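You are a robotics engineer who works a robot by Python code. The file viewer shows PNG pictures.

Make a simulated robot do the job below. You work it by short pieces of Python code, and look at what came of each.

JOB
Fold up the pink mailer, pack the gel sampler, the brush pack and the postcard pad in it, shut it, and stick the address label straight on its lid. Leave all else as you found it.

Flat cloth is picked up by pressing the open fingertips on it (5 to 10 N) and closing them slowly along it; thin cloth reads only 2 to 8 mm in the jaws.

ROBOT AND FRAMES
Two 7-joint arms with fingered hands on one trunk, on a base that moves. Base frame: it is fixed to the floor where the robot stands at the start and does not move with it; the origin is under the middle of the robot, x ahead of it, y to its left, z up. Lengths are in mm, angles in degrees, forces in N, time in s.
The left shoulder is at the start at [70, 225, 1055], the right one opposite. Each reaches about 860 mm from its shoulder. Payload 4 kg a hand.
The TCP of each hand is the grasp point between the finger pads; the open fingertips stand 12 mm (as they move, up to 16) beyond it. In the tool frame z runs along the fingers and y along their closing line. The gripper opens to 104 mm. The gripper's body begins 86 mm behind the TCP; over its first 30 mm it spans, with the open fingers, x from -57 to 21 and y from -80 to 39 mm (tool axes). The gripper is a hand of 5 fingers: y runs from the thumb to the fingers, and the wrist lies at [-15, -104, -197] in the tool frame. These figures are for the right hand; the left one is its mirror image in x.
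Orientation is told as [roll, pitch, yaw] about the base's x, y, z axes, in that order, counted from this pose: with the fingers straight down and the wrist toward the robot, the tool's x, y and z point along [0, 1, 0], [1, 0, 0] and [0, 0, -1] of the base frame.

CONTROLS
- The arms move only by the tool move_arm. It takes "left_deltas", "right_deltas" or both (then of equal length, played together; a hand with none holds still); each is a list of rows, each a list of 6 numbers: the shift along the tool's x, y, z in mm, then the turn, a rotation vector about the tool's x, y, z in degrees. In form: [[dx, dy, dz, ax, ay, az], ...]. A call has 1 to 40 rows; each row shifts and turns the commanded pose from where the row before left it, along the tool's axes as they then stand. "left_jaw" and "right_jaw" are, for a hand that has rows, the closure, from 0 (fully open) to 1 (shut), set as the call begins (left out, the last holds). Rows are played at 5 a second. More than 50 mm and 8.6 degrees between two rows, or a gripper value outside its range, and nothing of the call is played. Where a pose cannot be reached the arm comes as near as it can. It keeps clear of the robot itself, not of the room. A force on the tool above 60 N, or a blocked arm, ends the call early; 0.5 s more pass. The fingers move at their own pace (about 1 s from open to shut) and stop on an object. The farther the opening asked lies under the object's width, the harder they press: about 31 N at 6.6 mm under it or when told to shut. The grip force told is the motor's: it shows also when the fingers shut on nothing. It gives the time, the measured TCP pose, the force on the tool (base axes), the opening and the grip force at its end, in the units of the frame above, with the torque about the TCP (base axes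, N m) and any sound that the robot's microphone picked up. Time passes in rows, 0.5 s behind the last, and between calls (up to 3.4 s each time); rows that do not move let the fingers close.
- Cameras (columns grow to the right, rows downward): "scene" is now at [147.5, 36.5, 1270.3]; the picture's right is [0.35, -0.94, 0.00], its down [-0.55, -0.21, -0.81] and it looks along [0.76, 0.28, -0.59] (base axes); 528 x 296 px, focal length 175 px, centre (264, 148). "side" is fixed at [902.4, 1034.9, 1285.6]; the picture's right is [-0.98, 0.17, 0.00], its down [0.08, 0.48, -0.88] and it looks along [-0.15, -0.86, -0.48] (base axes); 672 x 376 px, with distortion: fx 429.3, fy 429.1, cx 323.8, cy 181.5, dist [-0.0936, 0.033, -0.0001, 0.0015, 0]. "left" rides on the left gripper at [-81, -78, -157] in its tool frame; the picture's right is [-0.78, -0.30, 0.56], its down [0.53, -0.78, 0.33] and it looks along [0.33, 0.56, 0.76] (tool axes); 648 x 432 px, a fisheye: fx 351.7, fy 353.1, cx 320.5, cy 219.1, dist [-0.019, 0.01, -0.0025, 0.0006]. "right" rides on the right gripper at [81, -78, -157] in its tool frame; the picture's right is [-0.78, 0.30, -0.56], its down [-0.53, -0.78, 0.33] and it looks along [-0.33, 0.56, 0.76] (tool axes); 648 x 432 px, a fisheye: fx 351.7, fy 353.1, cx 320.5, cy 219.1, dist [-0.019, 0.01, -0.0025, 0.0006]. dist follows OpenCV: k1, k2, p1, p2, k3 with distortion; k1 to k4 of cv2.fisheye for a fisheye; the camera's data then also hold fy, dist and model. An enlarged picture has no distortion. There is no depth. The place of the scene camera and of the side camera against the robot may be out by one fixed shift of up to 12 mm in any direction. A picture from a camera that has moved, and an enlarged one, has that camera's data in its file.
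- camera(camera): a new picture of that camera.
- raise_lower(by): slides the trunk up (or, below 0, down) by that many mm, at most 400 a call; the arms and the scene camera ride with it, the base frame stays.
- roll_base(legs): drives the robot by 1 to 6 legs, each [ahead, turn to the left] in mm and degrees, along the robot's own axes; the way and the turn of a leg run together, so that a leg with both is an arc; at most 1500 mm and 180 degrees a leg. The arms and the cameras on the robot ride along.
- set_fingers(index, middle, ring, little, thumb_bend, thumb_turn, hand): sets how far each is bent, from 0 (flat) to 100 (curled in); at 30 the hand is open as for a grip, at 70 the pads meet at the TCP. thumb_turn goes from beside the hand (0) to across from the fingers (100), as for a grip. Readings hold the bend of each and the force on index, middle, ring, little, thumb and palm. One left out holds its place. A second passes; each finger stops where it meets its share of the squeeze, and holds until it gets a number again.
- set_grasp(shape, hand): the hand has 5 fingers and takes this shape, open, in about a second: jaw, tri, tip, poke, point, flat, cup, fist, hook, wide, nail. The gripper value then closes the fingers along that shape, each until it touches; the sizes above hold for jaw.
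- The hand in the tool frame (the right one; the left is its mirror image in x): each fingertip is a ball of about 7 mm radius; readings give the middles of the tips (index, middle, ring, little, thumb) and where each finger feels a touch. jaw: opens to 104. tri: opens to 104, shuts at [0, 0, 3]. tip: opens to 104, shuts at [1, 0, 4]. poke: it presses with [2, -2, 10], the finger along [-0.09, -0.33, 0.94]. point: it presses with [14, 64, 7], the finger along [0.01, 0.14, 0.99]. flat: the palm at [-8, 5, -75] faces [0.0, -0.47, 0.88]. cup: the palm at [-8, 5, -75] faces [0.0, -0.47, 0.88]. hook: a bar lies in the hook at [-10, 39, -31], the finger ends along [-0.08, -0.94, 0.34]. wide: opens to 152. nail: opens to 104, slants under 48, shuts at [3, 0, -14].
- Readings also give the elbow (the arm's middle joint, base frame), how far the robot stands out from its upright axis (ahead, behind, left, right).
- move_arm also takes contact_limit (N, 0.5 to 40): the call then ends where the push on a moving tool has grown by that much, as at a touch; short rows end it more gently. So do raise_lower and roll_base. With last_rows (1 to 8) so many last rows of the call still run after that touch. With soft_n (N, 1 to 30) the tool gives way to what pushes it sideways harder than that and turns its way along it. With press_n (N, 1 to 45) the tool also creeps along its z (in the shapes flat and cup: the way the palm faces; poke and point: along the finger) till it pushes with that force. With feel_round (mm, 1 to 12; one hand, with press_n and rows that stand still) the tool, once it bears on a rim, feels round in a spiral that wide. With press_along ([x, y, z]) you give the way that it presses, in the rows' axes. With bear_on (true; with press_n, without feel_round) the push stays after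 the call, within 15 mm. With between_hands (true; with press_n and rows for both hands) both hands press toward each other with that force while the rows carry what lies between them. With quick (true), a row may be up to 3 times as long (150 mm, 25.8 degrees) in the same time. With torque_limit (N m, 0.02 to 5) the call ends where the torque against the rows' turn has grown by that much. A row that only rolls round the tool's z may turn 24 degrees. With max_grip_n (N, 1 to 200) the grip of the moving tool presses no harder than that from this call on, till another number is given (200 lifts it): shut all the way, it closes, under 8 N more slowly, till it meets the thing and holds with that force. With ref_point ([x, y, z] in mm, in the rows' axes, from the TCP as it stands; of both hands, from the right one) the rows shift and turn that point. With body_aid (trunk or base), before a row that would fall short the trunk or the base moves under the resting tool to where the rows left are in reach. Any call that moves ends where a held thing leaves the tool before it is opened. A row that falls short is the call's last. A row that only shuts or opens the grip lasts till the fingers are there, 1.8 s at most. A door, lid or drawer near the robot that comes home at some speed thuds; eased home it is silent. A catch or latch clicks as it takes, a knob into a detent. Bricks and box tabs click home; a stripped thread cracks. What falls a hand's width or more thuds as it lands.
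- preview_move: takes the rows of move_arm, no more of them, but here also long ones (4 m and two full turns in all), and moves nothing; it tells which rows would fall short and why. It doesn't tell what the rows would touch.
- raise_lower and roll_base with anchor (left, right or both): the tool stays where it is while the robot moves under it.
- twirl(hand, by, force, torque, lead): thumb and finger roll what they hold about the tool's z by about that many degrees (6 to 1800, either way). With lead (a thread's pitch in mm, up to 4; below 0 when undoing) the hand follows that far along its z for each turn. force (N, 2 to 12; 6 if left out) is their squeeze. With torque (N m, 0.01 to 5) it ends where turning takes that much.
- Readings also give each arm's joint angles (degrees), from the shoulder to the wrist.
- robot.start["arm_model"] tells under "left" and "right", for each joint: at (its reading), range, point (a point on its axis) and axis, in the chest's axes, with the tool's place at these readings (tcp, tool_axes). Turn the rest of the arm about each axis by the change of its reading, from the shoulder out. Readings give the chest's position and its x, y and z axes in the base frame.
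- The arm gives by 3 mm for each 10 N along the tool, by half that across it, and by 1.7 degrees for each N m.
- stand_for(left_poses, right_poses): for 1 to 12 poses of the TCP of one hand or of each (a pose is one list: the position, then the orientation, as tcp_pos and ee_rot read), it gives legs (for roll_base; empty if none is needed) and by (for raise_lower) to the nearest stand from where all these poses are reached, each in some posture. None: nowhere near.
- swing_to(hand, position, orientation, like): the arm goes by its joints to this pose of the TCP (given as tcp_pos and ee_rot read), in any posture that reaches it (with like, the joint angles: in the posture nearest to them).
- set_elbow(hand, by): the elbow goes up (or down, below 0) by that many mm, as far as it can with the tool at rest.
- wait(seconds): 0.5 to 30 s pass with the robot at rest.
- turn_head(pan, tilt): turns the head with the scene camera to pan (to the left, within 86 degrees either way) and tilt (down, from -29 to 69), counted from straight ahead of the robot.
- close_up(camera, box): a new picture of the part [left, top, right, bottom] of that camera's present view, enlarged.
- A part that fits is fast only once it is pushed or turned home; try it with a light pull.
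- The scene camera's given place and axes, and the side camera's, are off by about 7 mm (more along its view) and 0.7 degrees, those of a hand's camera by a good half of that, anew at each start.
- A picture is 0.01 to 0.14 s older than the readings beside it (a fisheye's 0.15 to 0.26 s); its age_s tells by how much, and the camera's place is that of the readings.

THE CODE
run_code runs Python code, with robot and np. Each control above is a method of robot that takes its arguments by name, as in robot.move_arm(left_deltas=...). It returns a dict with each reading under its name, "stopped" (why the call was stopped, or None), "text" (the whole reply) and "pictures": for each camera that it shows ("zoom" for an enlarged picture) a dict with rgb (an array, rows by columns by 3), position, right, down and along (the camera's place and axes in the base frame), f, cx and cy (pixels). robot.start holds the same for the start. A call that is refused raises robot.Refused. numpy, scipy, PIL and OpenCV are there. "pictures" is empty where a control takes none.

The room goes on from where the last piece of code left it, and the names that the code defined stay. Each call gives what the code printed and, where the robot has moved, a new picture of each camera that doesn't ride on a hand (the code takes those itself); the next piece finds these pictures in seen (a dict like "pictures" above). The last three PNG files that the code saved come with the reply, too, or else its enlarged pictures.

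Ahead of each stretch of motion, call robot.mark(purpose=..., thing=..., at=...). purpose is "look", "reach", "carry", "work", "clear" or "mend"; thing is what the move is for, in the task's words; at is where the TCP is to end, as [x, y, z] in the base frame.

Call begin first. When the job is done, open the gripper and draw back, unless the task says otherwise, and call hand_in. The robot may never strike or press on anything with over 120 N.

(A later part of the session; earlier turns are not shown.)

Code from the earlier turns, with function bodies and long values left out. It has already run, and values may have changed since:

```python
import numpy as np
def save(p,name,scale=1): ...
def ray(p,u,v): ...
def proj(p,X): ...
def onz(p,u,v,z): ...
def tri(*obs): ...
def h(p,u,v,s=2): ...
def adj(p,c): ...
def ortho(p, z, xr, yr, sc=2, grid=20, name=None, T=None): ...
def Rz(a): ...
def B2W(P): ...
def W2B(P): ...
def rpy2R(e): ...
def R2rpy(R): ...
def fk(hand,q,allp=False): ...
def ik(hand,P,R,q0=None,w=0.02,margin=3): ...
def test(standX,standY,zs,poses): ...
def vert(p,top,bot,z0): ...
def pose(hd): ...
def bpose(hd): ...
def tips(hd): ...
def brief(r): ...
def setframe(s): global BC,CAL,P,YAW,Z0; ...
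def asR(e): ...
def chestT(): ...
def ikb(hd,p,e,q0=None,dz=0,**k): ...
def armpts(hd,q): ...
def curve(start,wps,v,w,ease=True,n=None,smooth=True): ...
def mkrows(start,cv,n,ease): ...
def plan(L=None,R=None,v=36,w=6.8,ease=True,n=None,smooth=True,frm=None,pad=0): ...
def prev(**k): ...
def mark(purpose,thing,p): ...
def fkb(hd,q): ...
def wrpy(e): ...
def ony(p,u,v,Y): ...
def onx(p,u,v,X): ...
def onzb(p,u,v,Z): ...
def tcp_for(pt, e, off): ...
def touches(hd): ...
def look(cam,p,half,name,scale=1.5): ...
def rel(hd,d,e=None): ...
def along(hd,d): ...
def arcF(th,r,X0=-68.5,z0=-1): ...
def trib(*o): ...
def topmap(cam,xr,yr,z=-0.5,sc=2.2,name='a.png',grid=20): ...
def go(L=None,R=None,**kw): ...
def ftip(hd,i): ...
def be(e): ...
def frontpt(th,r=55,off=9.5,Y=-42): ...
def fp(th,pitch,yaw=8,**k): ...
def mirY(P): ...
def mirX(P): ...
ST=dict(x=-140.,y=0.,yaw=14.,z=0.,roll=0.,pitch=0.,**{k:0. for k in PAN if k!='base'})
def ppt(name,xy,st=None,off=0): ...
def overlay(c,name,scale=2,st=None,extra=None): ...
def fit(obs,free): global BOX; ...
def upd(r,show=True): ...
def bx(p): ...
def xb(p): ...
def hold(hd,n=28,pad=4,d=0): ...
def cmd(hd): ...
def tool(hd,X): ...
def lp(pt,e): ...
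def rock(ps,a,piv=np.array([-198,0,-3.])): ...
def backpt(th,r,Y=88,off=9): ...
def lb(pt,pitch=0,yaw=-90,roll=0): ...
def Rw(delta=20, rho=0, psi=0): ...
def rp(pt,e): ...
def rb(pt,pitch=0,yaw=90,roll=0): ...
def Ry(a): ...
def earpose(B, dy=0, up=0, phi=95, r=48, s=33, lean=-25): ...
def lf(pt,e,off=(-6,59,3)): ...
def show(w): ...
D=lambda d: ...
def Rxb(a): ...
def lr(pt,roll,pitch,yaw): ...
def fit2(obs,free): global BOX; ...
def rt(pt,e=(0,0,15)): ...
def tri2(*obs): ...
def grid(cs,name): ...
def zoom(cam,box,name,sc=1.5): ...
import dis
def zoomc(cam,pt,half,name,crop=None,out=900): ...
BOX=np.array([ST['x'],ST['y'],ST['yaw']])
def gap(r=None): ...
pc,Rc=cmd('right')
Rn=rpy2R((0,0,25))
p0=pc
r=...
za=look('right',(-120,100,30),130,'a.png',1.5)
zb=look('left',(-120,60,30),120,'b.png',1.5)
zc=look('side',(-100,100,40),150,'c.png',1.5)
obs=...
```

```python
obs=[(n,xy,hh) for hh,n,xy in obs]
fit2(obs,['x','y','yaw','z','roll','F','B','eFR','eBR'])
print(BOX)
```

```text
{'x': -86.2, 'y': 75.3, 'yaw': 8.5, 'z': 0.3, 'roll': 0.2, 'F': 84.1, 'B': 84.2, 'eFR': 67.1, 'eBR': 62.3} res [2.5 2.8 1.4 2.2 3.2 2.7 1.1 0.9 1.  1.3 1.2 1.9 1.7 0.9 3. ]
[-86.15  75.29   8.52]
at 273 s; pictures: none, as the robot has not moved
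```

```python
pl,Rl=bpose('left')
piv=bx((0,108,0)); a=-18.5
def rotabout(p,R_,piv,a,d=(0,0,0)):
    return (piv+Rz(a)@(p-piv)+np.array(d,float), Rz(a)@R_)
L1=rotabout(pl,Rl,piv,a/2,(0,0,1.0)); L2=rotabout(pl,Rl,piv,a,(0,0,1.2))
c=piv+Rz(a)@(bx((0,0,0))-piv); NB=np.array([c[0],c[1],BOX[2]+a]); print(NB)
def bxn(p,B_): return np.array([B_[0],B_[1],0])+Rz(B_[2])@np.array(p,float)
R1=(bxn((-45,-95,118),NB),(0,0,2)); R2=(bxn((-20,-160,100),NB),(0,0,-10)); R3=(bxn((-14,-170,64),NB),(0,0,-14))
prev(L=[L1,L2],R=[R1,R2,R3],n=9)
```

```text
[-120.87   75.73   -9.98]
9 rows: every row is in reach
left fingertips at the last pose, as now bent (base frame): [[659.0, 176.0, 771.0], [680.0, 175.0, 773.0], [697.0, 174.0, 778.0], [701.0, 142.0, 790.0], [668.0, 194.0, 782.0]]
right fingertips at the last pose, as now bent (base frame): [[713.0, -82.0, 828.0], [642.0, -99.0, 886.0], [638.0, -113.0, 890.0], [636.0, -125.0, 895.0], [682.0, -75.0, 855.0]]
at 273 s; pictures: scene, side
```

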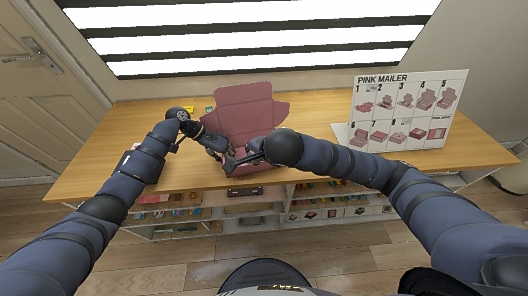

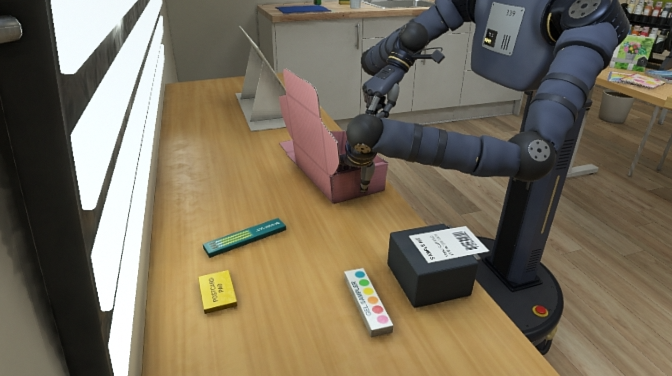

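```python
mark('work','mailer (turn it so the right wing overhangs)',L2[0])
r=go(L=[L1,L2],R=[R1,R2,R3],n=9)
mark('reach','mailer right ears',R3[0])
r=robot.set_grasp(shape='jaw',hand='right'); upd(r)
za=look('right',(-140,-40,40),110,'a.png',1.5)
zb=look('left',(-140,-20,30),130,'b.png',1.5)
zc=look('side',(-120,40,40),170,'c.png',1.5)
```

```text
t 275.7 stopped: None {}
  L [-97.5 196.   14.1] [  -0.7   -0.2 -119.9] F [ 0.4 -0.8  2.5] w 8.4 ff [14.2, 5.8, 1.9, 0.0, 21.0, 0.0] q [ 49  20 -41  63  79 -98 -91]
  R [-164.9  -88.8   64.4] [  0.3   0.4 -14.1] F [0.2 0.1 1. ] w 96.0 ff [0.0, 0.1, 0.0, 0.0, 0.1, 0.1] q [ 38  39 -58 124  18 -98  75]
  >> ["left joints allow a turn about the tool's z of: [90.0, -190.0]", "right joints allow a turn about the tool's z of: [20.0, -250.0]"]
t 276.6 stopped: None {}
  L [-97.5 196.   14.1] [  -0.6   -0.1 -120.1] F [ 0.5 -0.1  2.6] w 8.4 ff [14.2, 5.7, 1.8, 0.1, 21.1, 0.1] q [ 49  20 -41  63  79 -98 -91]
  R [-164.9  -88.9   64.4] [  0.4   0.4 -14.1] F [0.4 0.1 0.5] w 96.6 ff [0.1, 0.1, 0.0, 0.0, 0.0, 0.0] q [ 38  39 -58 124  18 -98  75]
a.png (648, 648, 3) 378.9
b.png (648, 648, 3) 585.8
c.png (378, 672, 3) 1227.6
at 277 s; pictures: scene, side, a.png, b.png, c.png
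```

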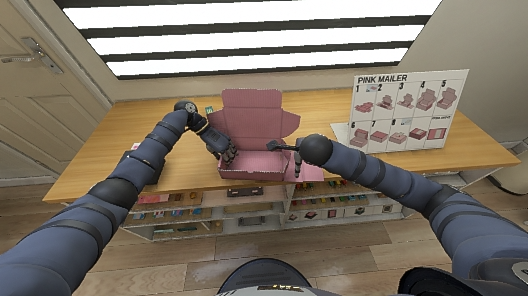

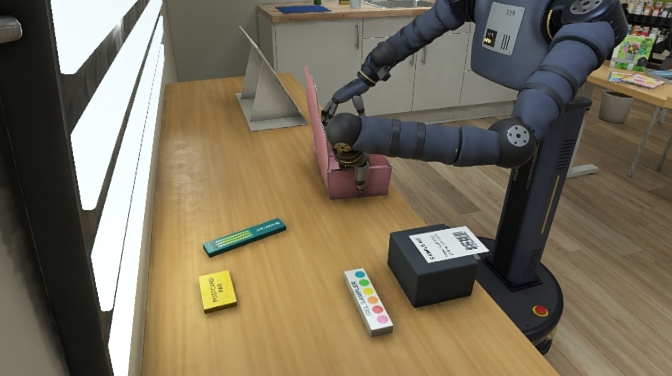

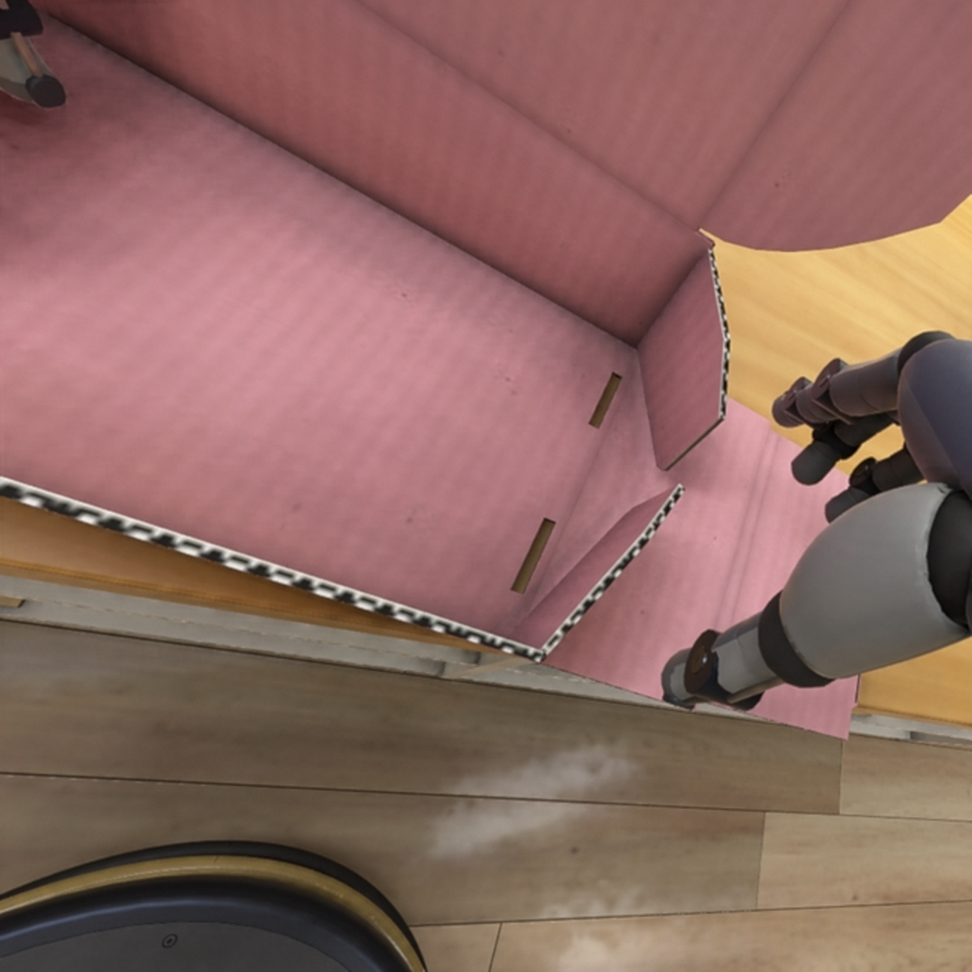

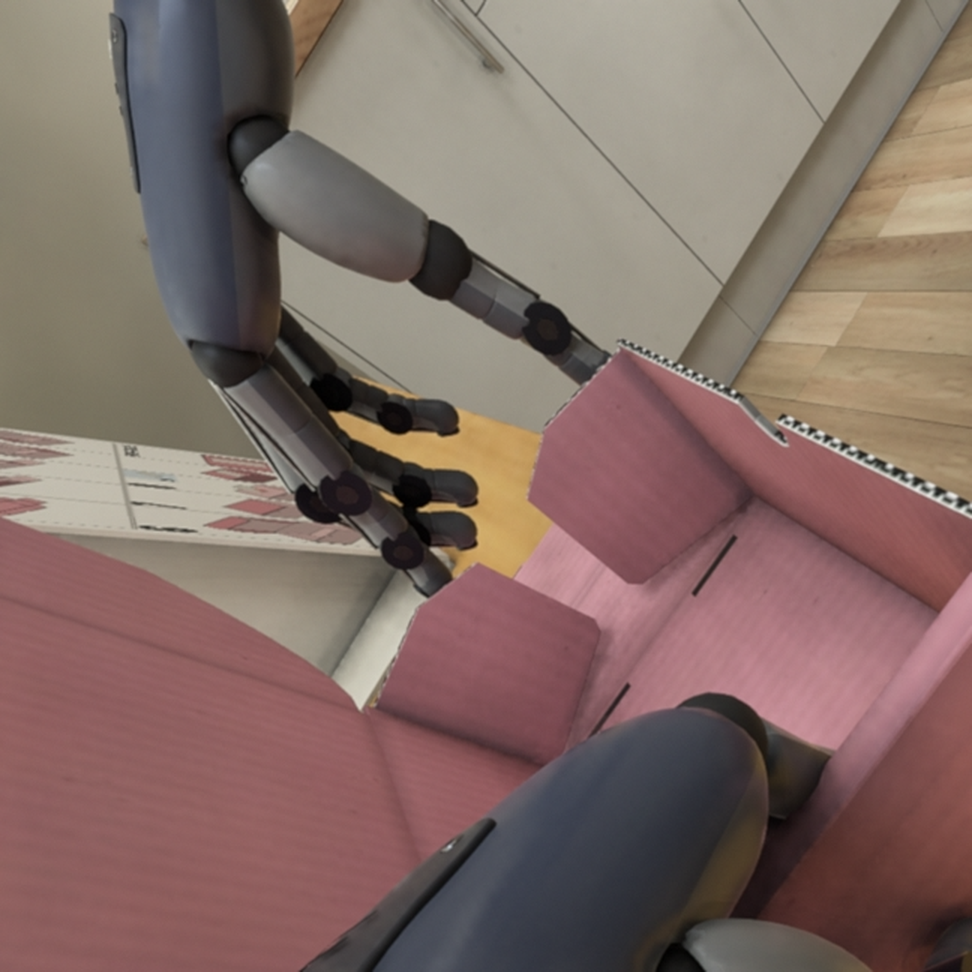

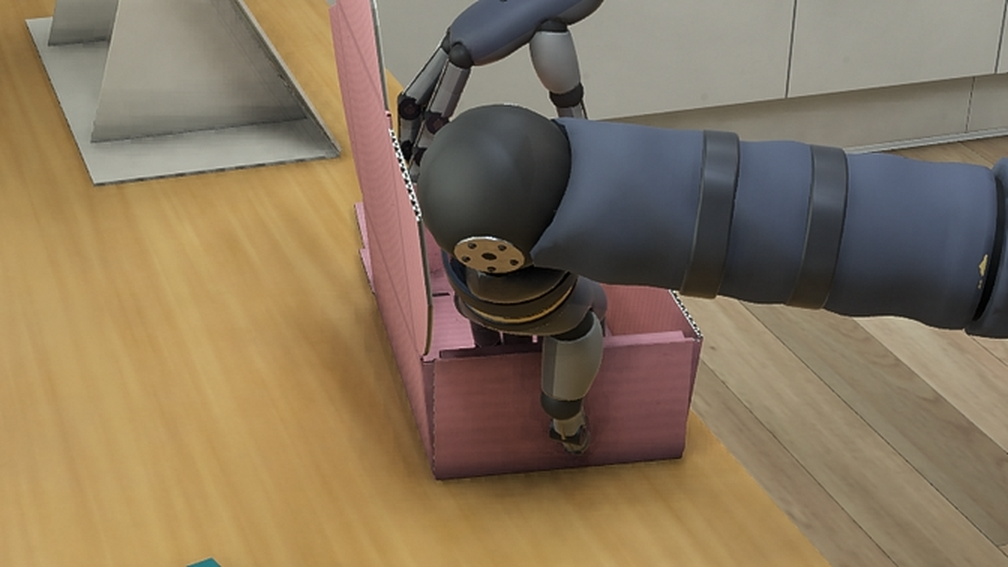

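```python
ST.update(x=NB[0],y=NB[1],yaw=NB[2])
obs=[('oL',(70,111),h(zc,436,479,1.5)),('oL',(-70,111),h(zc,682,458,1.5)),
('F',(-142,-110),h(za,543,656,1.5)),('B',(142,-110),h(za,712,243,1.5)),('base',(69,-110),h(za,638,346,1.5),1.2),
('eFR',(-123,-174),h(za,681,487,1.5)),('eBR',(123,-174),h(za,724,418,1.5)),('iR',(-62.5,-262.5),h(za,848,739,1.5),1.2),
('F',(-142,-110),h(zb,619,342,1.5)),('eFR',(-123,-174),h(zb,529,498,1.5)),('eBR',(123,-174),h(zb,476,564,1.5)),('B',(142,-110),h(zb,367,710,1.5))]
fit2(obs,['x','y','yaw','F','B','eFR','eBR'])
for uv in [(617,374),(594,428),(549,520),(518,591)]: print(xb(onzb(*h(za,*uv,1.5),0)))
print(onzb(*h(za,848,739,1.5),0), onzb(*h(za,972,725,1.5),-3),onzb(*h(za,860,706,1.5),-3))
```

```text
{'x': -117.3, 'y': 71.6, 'yaw': -7.1, 'F': 83.5, 'B': 84.0, 'eFR': 68.5, 'eBR': 60.9} res [3.6 4.8 2.  2.1 2.7 2.7 1.4 2.  1.9 1.2 3.2 0.9]
[  52.89 -108.39    0.  ]
[  23.55 -108.71    0.  ]
[ -20.15 -107.22    0.  ]
[ -48.16 -107.41    0.  ]
[-212.07 -183.86    0.  ] [-197.63 -273.15   -3.  ] [-197.29 -193.12   -3.  ]
at 277 s; pictures: none, as the robot has not moved
```

```python
B0=np.array([-117.5,70.5,-7.1]); BOX=B0.copy()
pl,Rl=bpose('left'); piv=bx((0,108,0)); a=-4.5
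c=piv+Rz(a)@(bx((0,0,0))-piv); NB=np.array([c[0],c[1],B0[2]+a]); MB=(B0+NB)/2
L2=rotabout(pl,Rl,piv,a,(0,0,0))
Rs=[(bxn((-2,-152,60),MB),(0,0,MB[2]-4)),(bxn((0,-115,59),NB),(0,0,NB[2]-4)),(bxn((0,-73,59),NB),(0,0,NB[2]-4))]
mark('work','mailer right ears',Rs[-1][0])
r=go(L=[L2],R=Rs,n=9,right_jaw=0.34)
print(r['right_fingertips'],r.get('right_touch'))
za=look('right',(-140,-20,40),110,'a.png',1.5)
zb=look('left',(-140,-20,30),130,'b.png',1.5)
```

```text
t 279.0 stopped: None {}
  L [-96.1 194.5  14.2] [  -0.7    0.2 -124.4] F [0.8 3.  3.7] w 8.6 ff [15.6, 0.3, 0.1, 0.0, 17.7, 0.0] q [  50   19  -43   61   79 -100  -95]
  R [-141.2    2.    59. ] [ -0.3  -0.1 -15.2] F [-0.2  0.3  0.5] w 58.5 ff [0.3, 0.7, 0.0, 0.0, 0.7, 0.1] q [  43   22  -63  112   12 -104   77]
  >> ["left joints allow a turn about the tool's z of: [90.0, -200.0]", "right joints allow a turn about the tool's z of: [20.0, -250.0]"]
[[5.3, 37.1, 4.0], [-10.9, 39.0, 4.5], [-28.3, 41.7, 0.1], [-41.9, 40.4, -11.7], [0.0, -33.4, 3.0]] [[9.3, 47.8, -4.2], [-6.5, 58.1, -11.1], None, None, [4.1, -43.1, -3.4]]
a.png (648, 648, 3) 491.5
b.png (648, 648, 3) 573.8
at 279 s; pictures: scene, side, a.png, b.png
```

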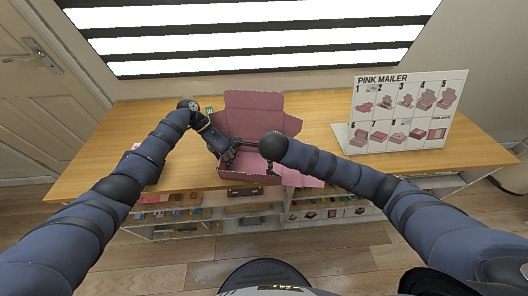

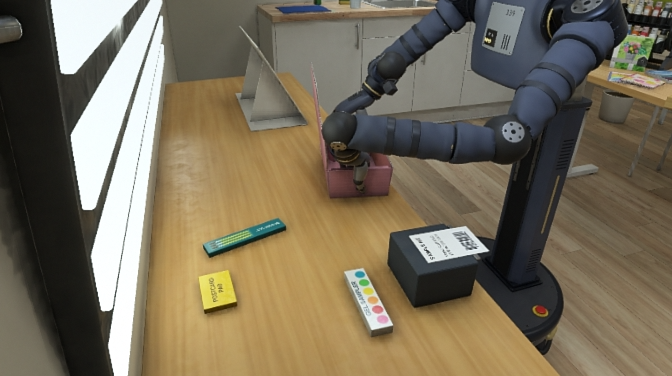

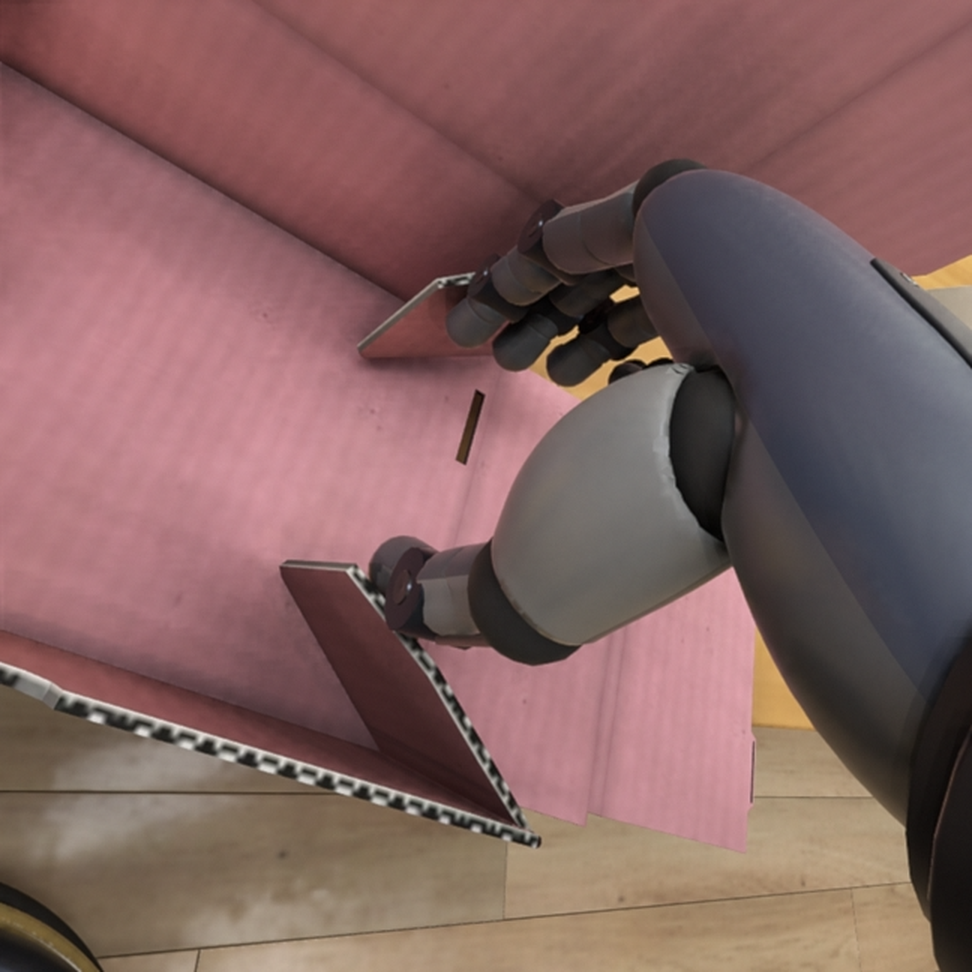

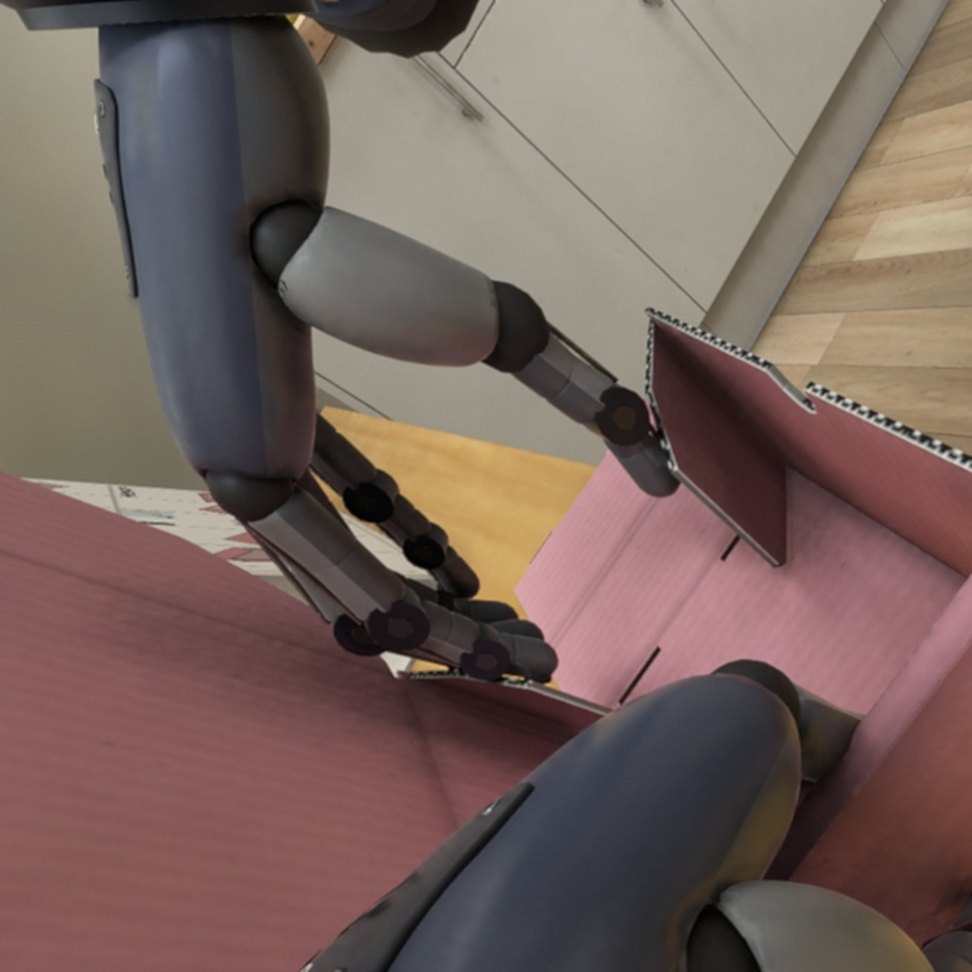

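```python
ST.update(x=NB[0],y=NB[1],yaw=NB[2],eFR=140,eBR=150)
obs=[('F',(-142,-110),h(za,540,843,1.5)),('iR',(-62.5,-262.5),h(za,744,851,1.5),1.2),('oR',(-70,-186),h(za,586,825,1.5),1.2),
('eFR',(-123,-174),h(za,353,567,1.5)),('eFR',(-75,-174),h(za,282,565,1.5)),('eBR',(123,-174),h(za,441,280,1.5)),('eBR',(75,-174),h(za,359,347,1.5)),
('base',(51,-106),h(za,479,391,1.5),1.2),('base',(22,-106),h(za,462,463,1.5),1.2),
('F',(-142,-110),h(zb,649,310,1.5)),('eFR',(-123,-174),h(zb,670,468,1.5)),('eFR',(-75,-174),h(zb,778,565,1.5)),('B',(142,-110),h(zb,398,673,1.5))]
fit2(obs,['x','y','yaw','F','B','eFR','eBR'])
print(onzb(*h(za,744,851,1.5),0))
```

```text
{'x': -122.7, 'y': 70.8, 'yaw': -11.9, 'F': 82.1, 'B': 85.6, 'eFR': 145.7, 'eBR': 150.7} res [1.7 1.5 0.9 4.5 2.  1.1 0.8 0.8 0.4 3.2 1.8 4.1 1.1]
[-237.82 -175.71    0.  ]
at 279 s; pictures: none, as the robot has not moved
```

```python
pr,Rr=bpose('right')
mark('clear','mailer right ears',pr+np.array([0,-8,42]))
r=go(R=[(pr+np.array([0,-6,42]),Rr)],n=3,right_jaw=0.29)
za=look('right',(-140,-20,40),120,'a.png',1.5)
zb=look('left',(-140,-20,30),130,'b.png',1.5)
print(rb((-50,-285,35),25,90), R2rpy(rb((-50,-285,35),25,90)[1]))
for t in [rb((-50,-285,35),25,90),rb((-50,-280,-16),25,90),rb((-40,-228,38),0,90),rb((-30,-150,92),-30,90),rb((-30,-56,99),-30,90),rb((-30,-34,60),0,90)]:
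    print(ikb('right',t[0],t[1]))
```

```text
t 280.7 stopped: None {}
  L [-95.9 193.9  13.9] [  -0.6    0.1 -124.4] F [2.  0.1 3.1] w 8.6 ff [15.9, 0.7, 0.0, 0.1, 16.7, 0.0] q [  50   19  -43   61   79 -100  -95]
  R [-141.1   -5.   101.9] [ -0.2  -0.2 -15.7] F [-0.1 -0.6  0.4] w 75.2 ff [0.0, 0.0, 0.0, 0.1, 0.1, 0.1] q [  46   22  -60  116   16 -110   76]
  >> ["right joints allow a turn about the tool's z of: [10.0, -250.0]"]
a.png (648, 648, 3) 516.7
b.png (648, 648, 3) 573.5
(array([-239.33, -296.77,   52.88]), array([[-0.98,  0.19, -0.09],
       [ 0.21,  0.89, -0.41],
       [ 0.  , -0.42, -0.91]])) [ 0.   25.   78.12]
(array([ 29.54,  70.31, -40.42, 111.71,  79.31, -79.51, -45.91]), np.float64(0.015095446313280789), np.float64(0.008479078706340034))
(array([ 28.07,  67.42, -45.84, 107.75,  74.93, -73.58, -47.  ]), np.float64(0.014320813359162162), np.float64(0.008706261656549667))
(array([ 10.33,  59.36, -20.27, 102.07,  91.58, -70.47, -63.83]), np.float64(0.06777455159249791), np.float64(0.02286973609373911))
(array([ 54.3 ,  65.71, -89.36,  92.52, -18.97,  42.11,  68.97]), np.float64(0.01204065878581902), np.float64(0.007551097524724534))
(array([ 63.97,  55.68, -99.71,  96.03, -16.06,  28.94,  71.99]), np.float64(0.010826011167233328), np.float64(0.007231462904640751))
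(array([ 31.52,  36.84, -39.45, 103.94,  70.78, -74.25, -37.71]), np.float64(0.010128703031812524), np.float64(0.00783485563038194))
at 281 s; pictures: scene, side, a.png, b.png
```

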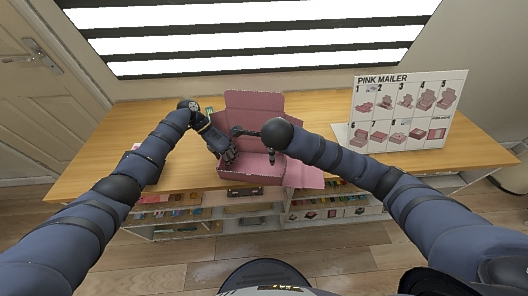

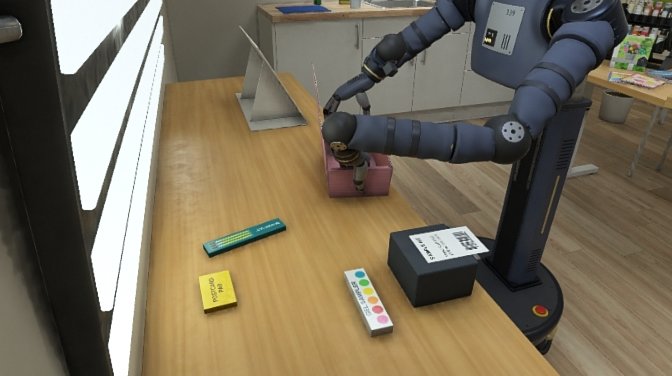

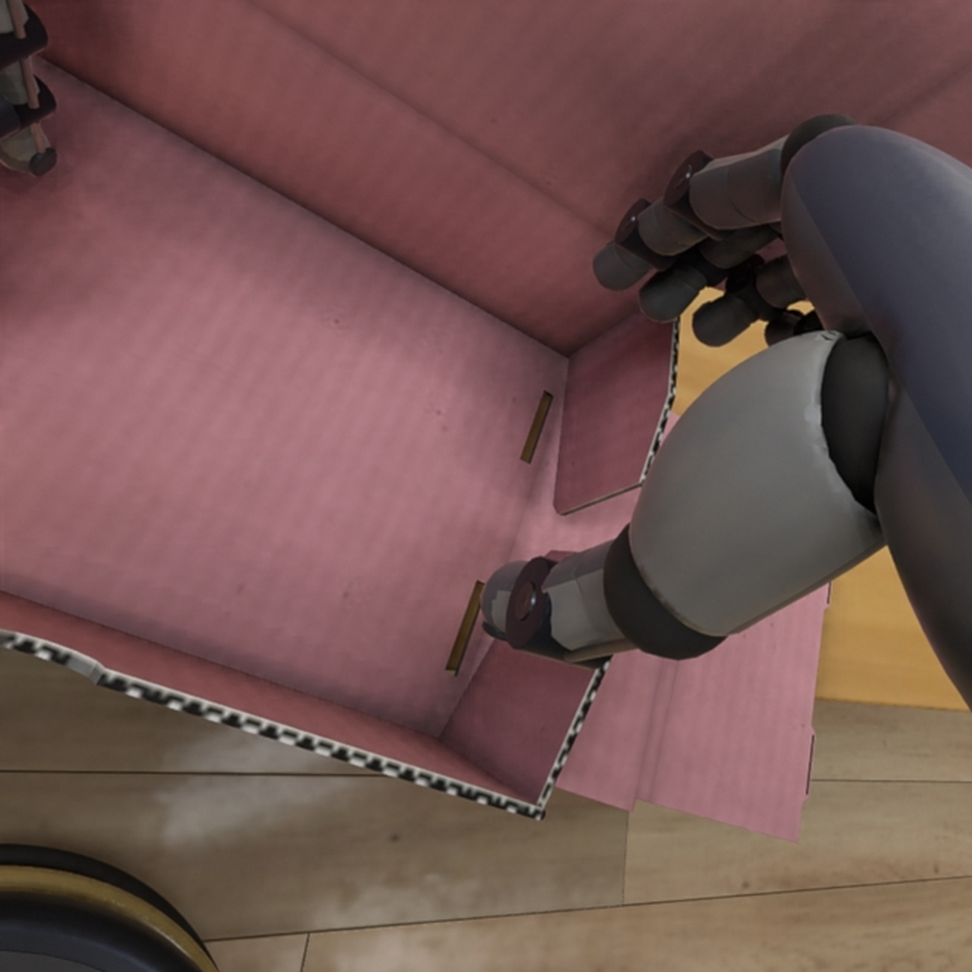

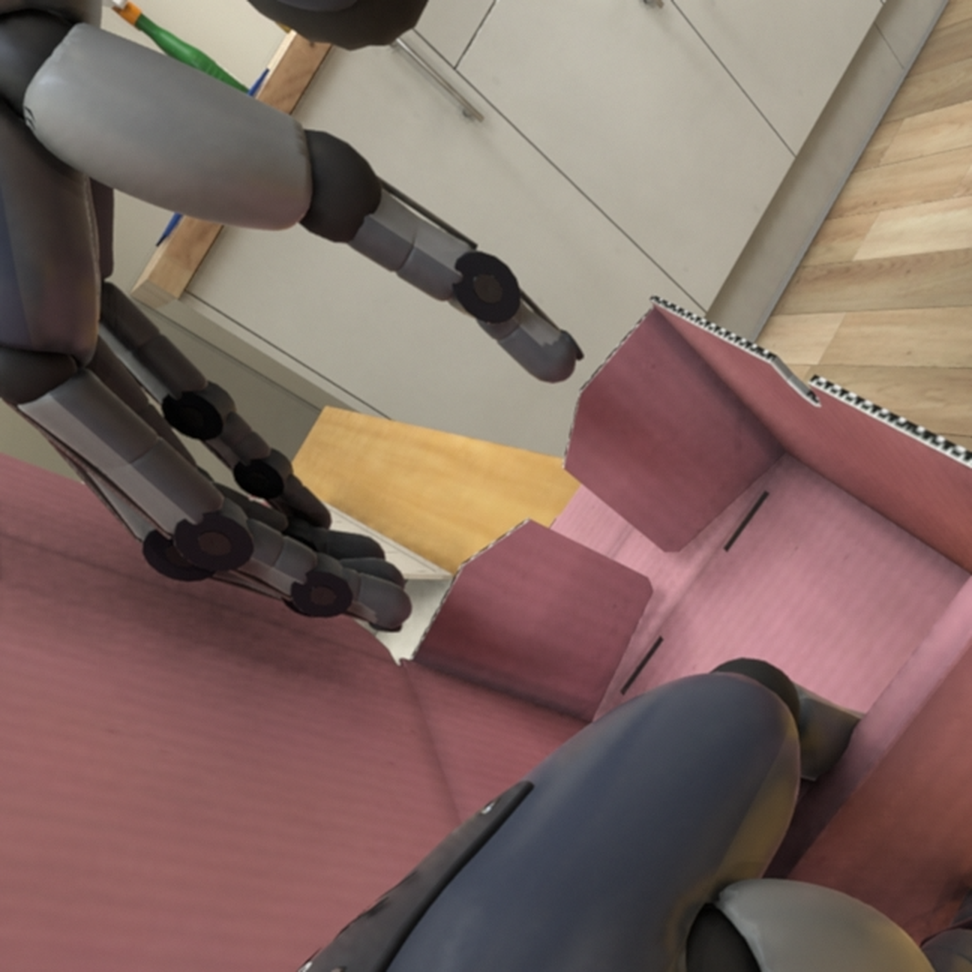

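```python
ST.update(eFR=82,eBR=80)
obs=[('F',(-142,-110),h(za,541,816,1.5)),('iR',(-62.5,-262.5),h(za,797,841,1.5),1.2),('oR',(-70,-186),h(za,632,809,1.5),1.2),
('eBR',(123,-174),h(za,643,484,1.5)),('eBR',(75,-174),h(za,563,514,1.5)),
('base',(51,-106),h(za,548,392,1.5),1.2),('base',(22,-106),h(za,526,462,1.5),1.2),('base',(-22,-106),h(za,480,582,1.5),1.2),('base',(-51,-106),h(za,451,674,1.5),1.2),
('F',(-142,-110),h(zb,654,297,1.5)),('eFR',(-123,-174),h(zb,566,467,1.5)),('eFR',(-75,-174),h(zb,667,551,1.5)),('B',(142,-110),h(zb,399,661,1.5)),('eBR',(123,-174),h(zb,527,520,1.5)),('eBR',(75,-174),h(zb,646,575,1.5))]
fit2(obs,['x','y','yaw','F','B','eFR','eBR'])
Rpre=rb((-50,-285,40),25,90)
W1=(np.array([-205,-150,115.]),(0,10,30))
path=[W1,Rpre,rb((-50,-280,-16),25,90),rb((-50,-259,-16),25,90),rb((-40,-228,38),0,90),rb((-32,-190,68),-15,90),rb((-30,-150,92),-30,90),rb((-30,-56,99),-30,90),rb((-30,-34,60),0,90)]
prev(R=path,n=40)
q=None
for t in path:
    q,e1,e2=ikb('right',t[0],t[1],q0=q); print(np.round(q),round(e1,2))
```

```text
{'x': -126.3, 'y': 70.6, 'yaw': -13.2, 'F': 82.6, 'B': 83.5, 'eFR': 75.3, 'eBR': 78.0} res [2.2 1.9 1.3 1.4 1.2 1.  1.1 1.4 1.5 2.2 0.5 0.9 2.  3.2 4.5]
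40 rows: every row is in reach
right fingertips at the last pose, as now bent (base frame): [[635.0, -11.0, 793.0], [652.0, -12.0, 793.0], [669.0, -13.0, 797.0], [683.0, -13.0, 810.0], [632.0, -100.0, 794.0]]
[ 38.  59. -42. 127.  59. -80.  24.] 0.01
[ 31.  73. -43. 115.  81. -77. -43.] 0.01
[ 27.  69. -47. 110.  75. -72. -44.] 0.0
[ 29.  66. -47. 111.  73. -74. -41.] 0.0
[ 17.  69. -36. 105.  99. -58. -63.] 0.0
[ 13.  63. -31. 100. 111. -56. -74.] 0.0
[ 10.  53. -27.  95. 120. -57. -84.] 0.0
[ 19.  44. -35.  98. 107. -50. -71.] 0.0
[ 35.  41. -46. 106.  73. -69. -34.] 0.01
at 281 s; pictures: scene, side
```

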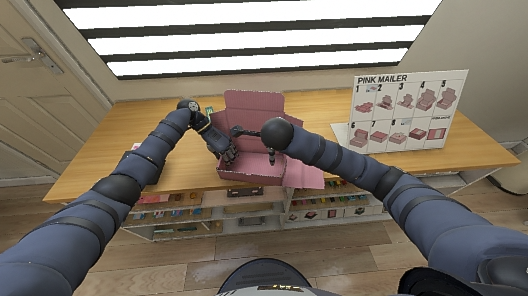

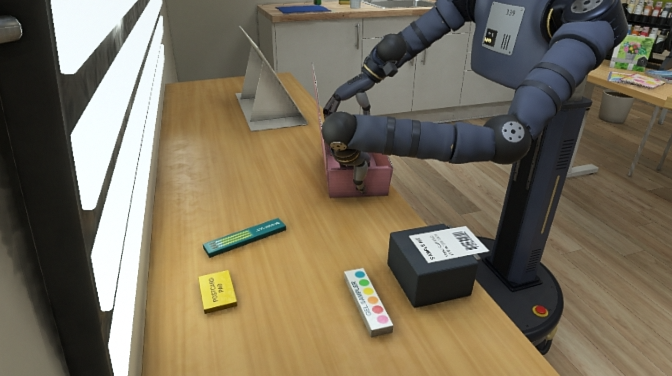

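```python
pl,Rl=bpose('left')
Ls=[(pl+np.array([0,0,8]),Rl),(pl+np.array([0,-3,60]),Rl),(pl+np.array([-4,-20,92]),Rz(6)@Rl),(bx((-12,62,100)),be((0,0,-95))),(bx((-12,38,70)),be((0,0,-90)))]
mark('reach','mailer right wing',Rpre[0])
r=go(L=Ls,R=[W1,Rpre],n=16,left_jaw=0.52)
r=robot.set_fingers(hand='right',index=0,middle=100,ring=100,little=100,thumb_bend=80,thumb_turn=100); upd(r); print(r['right_fingertips'],r['right_bend'])
za=look('right',(-180,-100,10),130,'a.png',1.5)
zb=look('left',(-130,40,10),130,'b.png',1.5)
zc=look('side',(-120,40,40),170,'c.png',1.5)
```

```text
t 285.1 stopped: None {}
  L [-130.7  109.7   70.9] [   0.    -0.1 -103.7] F [-0.9  0.1  0.3] w 72.8 ff [0.1, 0.1, 0.1, 0.1, 0.0, 0.0] q [ 46  20 -44  86  78 -89 -58]
  R [-250.1 -293.1   55.5] [ 0.3 24.7 76.9] F [-0.1 -0.4  0.3] w 75.2 ff [0.1, 0.0, 0.0, 0.1, 0.0, 0.0] q [ 35  75 -49 114  82 -75 -43]
  >> ["left joints allow a turn about the tool's z of: [130.0, -140.0]", "right joints allow a turn about the tool's z of: [110.0, -170.0]"]
t 286.4 stopped: None {}
  L [-130.8  110.    70.8] [   0.    -0.1 -103.7] F [-0.3  0.2  0.8] w 72.8 ff [0.0, 0.0, 0.0, 0.1, 0.1, 0.0] q [ 46  20 -44  86  78 -89 -58]
  R [-250.1 -293.    55.5] [ 0.3 24.7 76.9] F [ 0.2 -0.2  0.1] w 50.6 ff [0.0, 0.0, 0.1, 0.0, 0.0, 0.1] q [ 35  75 -49 114  82 -75 -43]
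[[9.9, 76.4, -6.0], [-9.9, -2.5, -11.8], [-25.3, -3.8, -14.8], [-38.7, 0.2, -14.1], [3.6, 10.4, -5.1]] [17.0, 77.0, 77.0, 73.0, 80.0, 100.0]
a.png (648, 648, 3) 530.9
b.png (648, 648, 3) 582.5
c.png (378, 672, 3) 1227.6
at 286 s; pictures: scene, side, a.png, b.png, c.png
```

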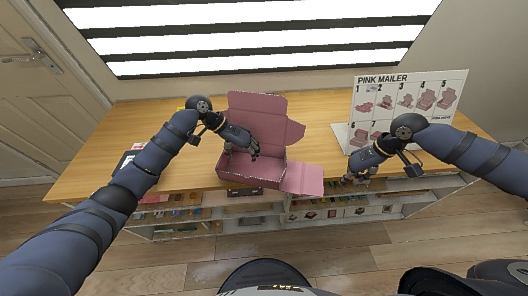

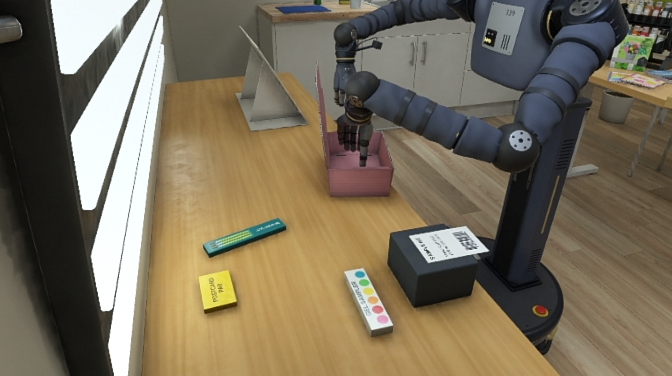

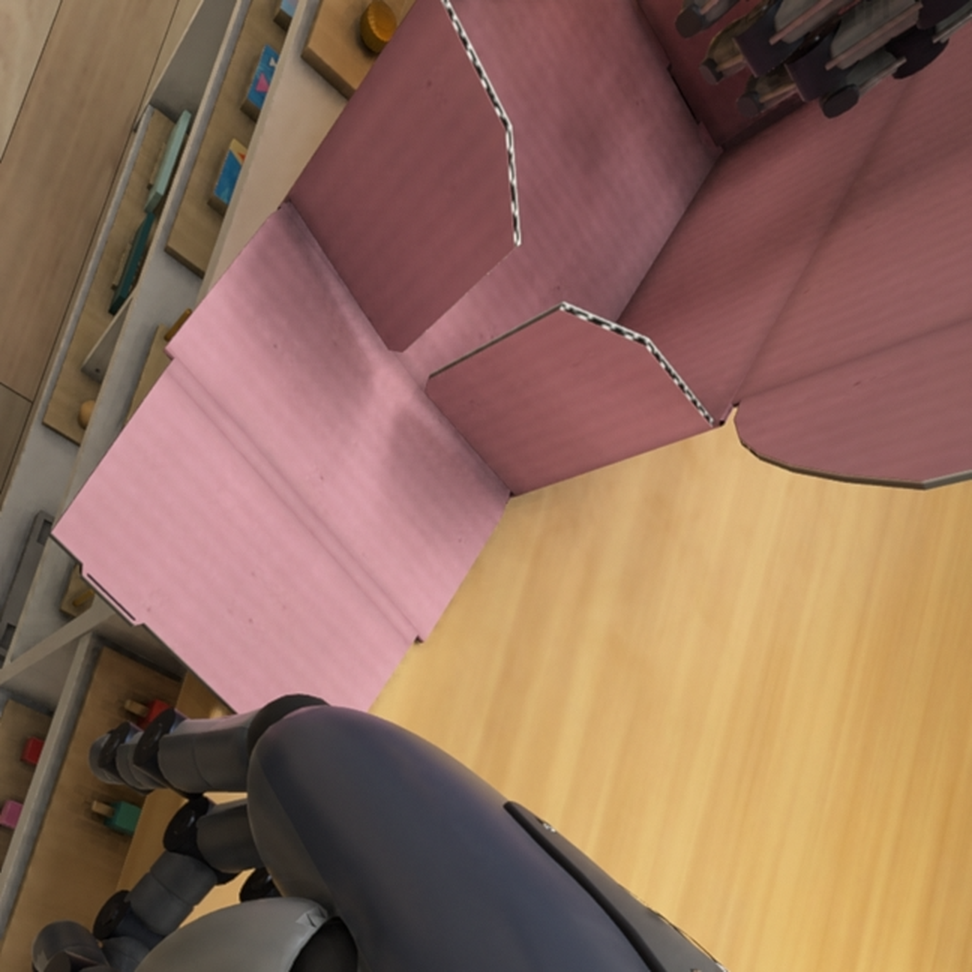

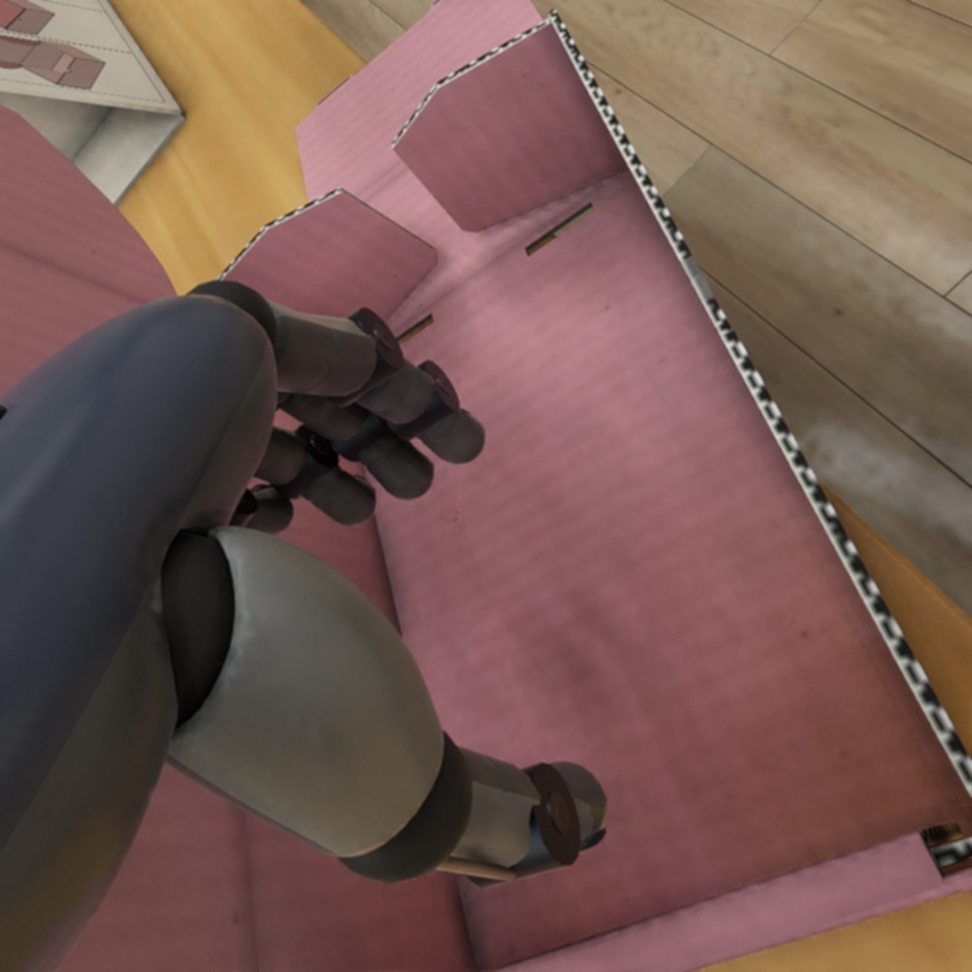

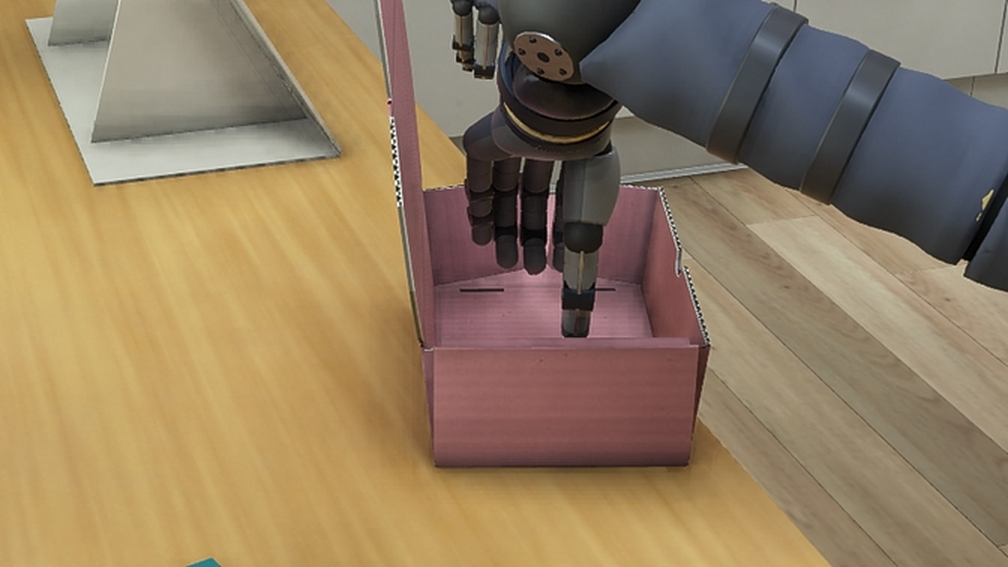

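```python
obs=[('oL',(70,111),h(zc,435,466,1.5),-1.2),('oL',(-70,111),h(zc,689,465,1.5),-1.2),('oL',(70,186),h(zc,435,350,1.5),-1.2),('oL',(-70,186),h(zc,697,348,1.5),-1.2),
('iR',(-62.5,-262.5),h(za,52,533,1.5),1.2),('oR',(-70,-186),h(za,166,351,1.5),1.2),('oR',(70,-186),h(za,425,640,1.5),1.2),('oR',(70,-111),h(za,511,496,1.5),1.2),
('eBR',(123,-174),h(za,563,305,1.5)),('eFR',(-123,-174),h(za,517,243,1.5)),('B',(142,-110),h(za,721,423,1.5)),
('F',(-142,-110),h(zb,553,15,1.5)),('eFR',(-123,-174),h(zb,394,147,1.5)),('eBR',(123,-174),h(zb,341,189,1.5)),
('base',(-22,-106),h(zb,527,252,1.5),1.2),('base',(-51,-106),h(zb,592,206,1.5),1.2),('base',(22,-106),h(zb,432,318,1.5),1.2)]
fit2(obs,['x','y','yaw','F','B','eFR','eBR'])
print(xb(onzb(*h(za,52,533,1.5),0)), onzb(*h(za,52,533,1.5),0))
```

```text
{'x': -138.4, 'y': 74.6, 'yaw': -17.2, 'F': 85.1, 'B': 84.3, 'eFR': 76.6, 'eBR': 77.2} res [2.8 2.5 5.4 4.8 2.3 3.8 3.  3.7 1.5 1.4 2.7 1.4 1.8 1.4 1.3 2.4 1.4]
[ -63.13 -265.02    0.  ] [-277.09 -159.82    0.  ]
at 286 s; pictures: none, as the robot has not moved
```

```python
r=robot.set_fingers(hand='right',middle=0,ring=0,little=0); upd(r); print(r['right_fingertips'],r['right_bend'])
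P0=rb((-58,-284,-17),6,90); print(P0[0])
Lf=(bx((-10,36,14)),be((0,0,-88)))
mark('reach','mailer floor and right wing',P0[0])
r=go(L=[(bx((-10,37,45)),Lf[1]),Lf],R=[(P0[0]+np.array([0,0,45]),be((0,15,90))),P0],n=7,left_jaw=1.0)
print(r['right_fingertips'],r['right_bend'])
r=hold('left',24,4)
print([xb(t).round(0) for t in tips('right')]); print(tips('right'))
za=look('right',(-230,-100,10),130,'a.png',1.5)
zb=look('left',(-150,0,10),130,'b.png',1.5)
```

```text
t 287.7 stopped: None {}
  L [-130.8  110.    70.8] [   0.    -0.1 -103.7] F [-0.  -0.3 -0.1] w 72.8 ff [0.1, 0.0, 0.0, 0.1, 0.0, 0.0] q [ 46  20 -44  86  78 -89 -58]
  R [-250.1 -293.    55.5] [ 0.3 24.7 76.9] F [0.9 0.2 0.1] w 72.3 ff [0.1, 0.0, 0.0, 0.0, 0.1, 0.1] q [ 35  75 -49 114  82 -75 -43]
[[12.0, 94.4, -23.0], [-10.6, 47.2, 6.3], [-28.2, 44.0, 1.2], [-42.6, 41.0, -11.9], [3.6, 10.4, -5.1]] [0.0, 39.0, 42.0, 46.0, 82.0, 100.0]
[-296.15 -277.57  -32.22]
t 289.6 stopped: None {}
  L [-137.9  112.3   14.3] [  -0.2   -0.1 -104.5] F [-0.4  0.7  0.5] w 22.5 ff [0.0, 0.0, 0.0, 0.0, 0.0, 0.1] q [ 42  20 -45  82  76 -84 -64]
  R [-297.7 -280.4  -31.3] [-0.1  6.3 72.8] F [0.3 0.1 0.3] w 74.8 ff [0.1, 0.1, 0.0, 0.0, 0.0, 0.0] q [ 17  83 -54 111 100 -40 -63]
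  >> ["left joints allow a turn about the tool's z of: [120.0, -150.0]", "right joints allow a turn about the tool's z of: [20.0, -160.0]"]
[[12.5, 95.5, -24.3], [-9.9, 106.3, -18.8], [-33.2, 96.9, -24.5], [-52.4, 76.2, -35.6], [12.4, 9.1, -4.1]] [0.0, 0.0, 0.0, 0.0, 93.0, 75.0]
t 291.1 stopped: None {}
  L [-135.5  113.    10.8] [   0.5    0.1 -105. ] F [ 1.4  5.5 18.2] w 0.1 ff [0.1, 0.0, 0.0, 0.0, 0.1, 0.0] q [ 42  20 -46  81  75 -84 -65]
  R [-298.5 -280.   -30. ] [-0.4  6.4 72.8] F [-0.5 -0.4  0. ] w 75.3 ff [0.0, 0.1, 0.1, 0.0, 0.0, 0.1] q [ 17  83 -54 111  99 -40 -63]
  >> ["left joints allow a turn about the tool's z of: [120.0, -140.0]"]
[array([ -61., -288.,  -17.]), array([ -38., -278.,  -23.]), array([ -15., -287.,  -16.]), array([   6., -307.,   -1.]), array([ -69., -378.,  -26.])]
[[-281.72 -182.97  -16.57]
 [-257.29 -179.92  -23.08]
 [-237.63 -195.09  -16.21]
 [-223.62 -219.9    -1.29]
 [-315.62 -265.98  -26.13]]
a.png (648, 648, 3) 466.1
b.png (648, 648, 3) 487.6
at 291 s; pictures: scene, side, a.png, b.png
```

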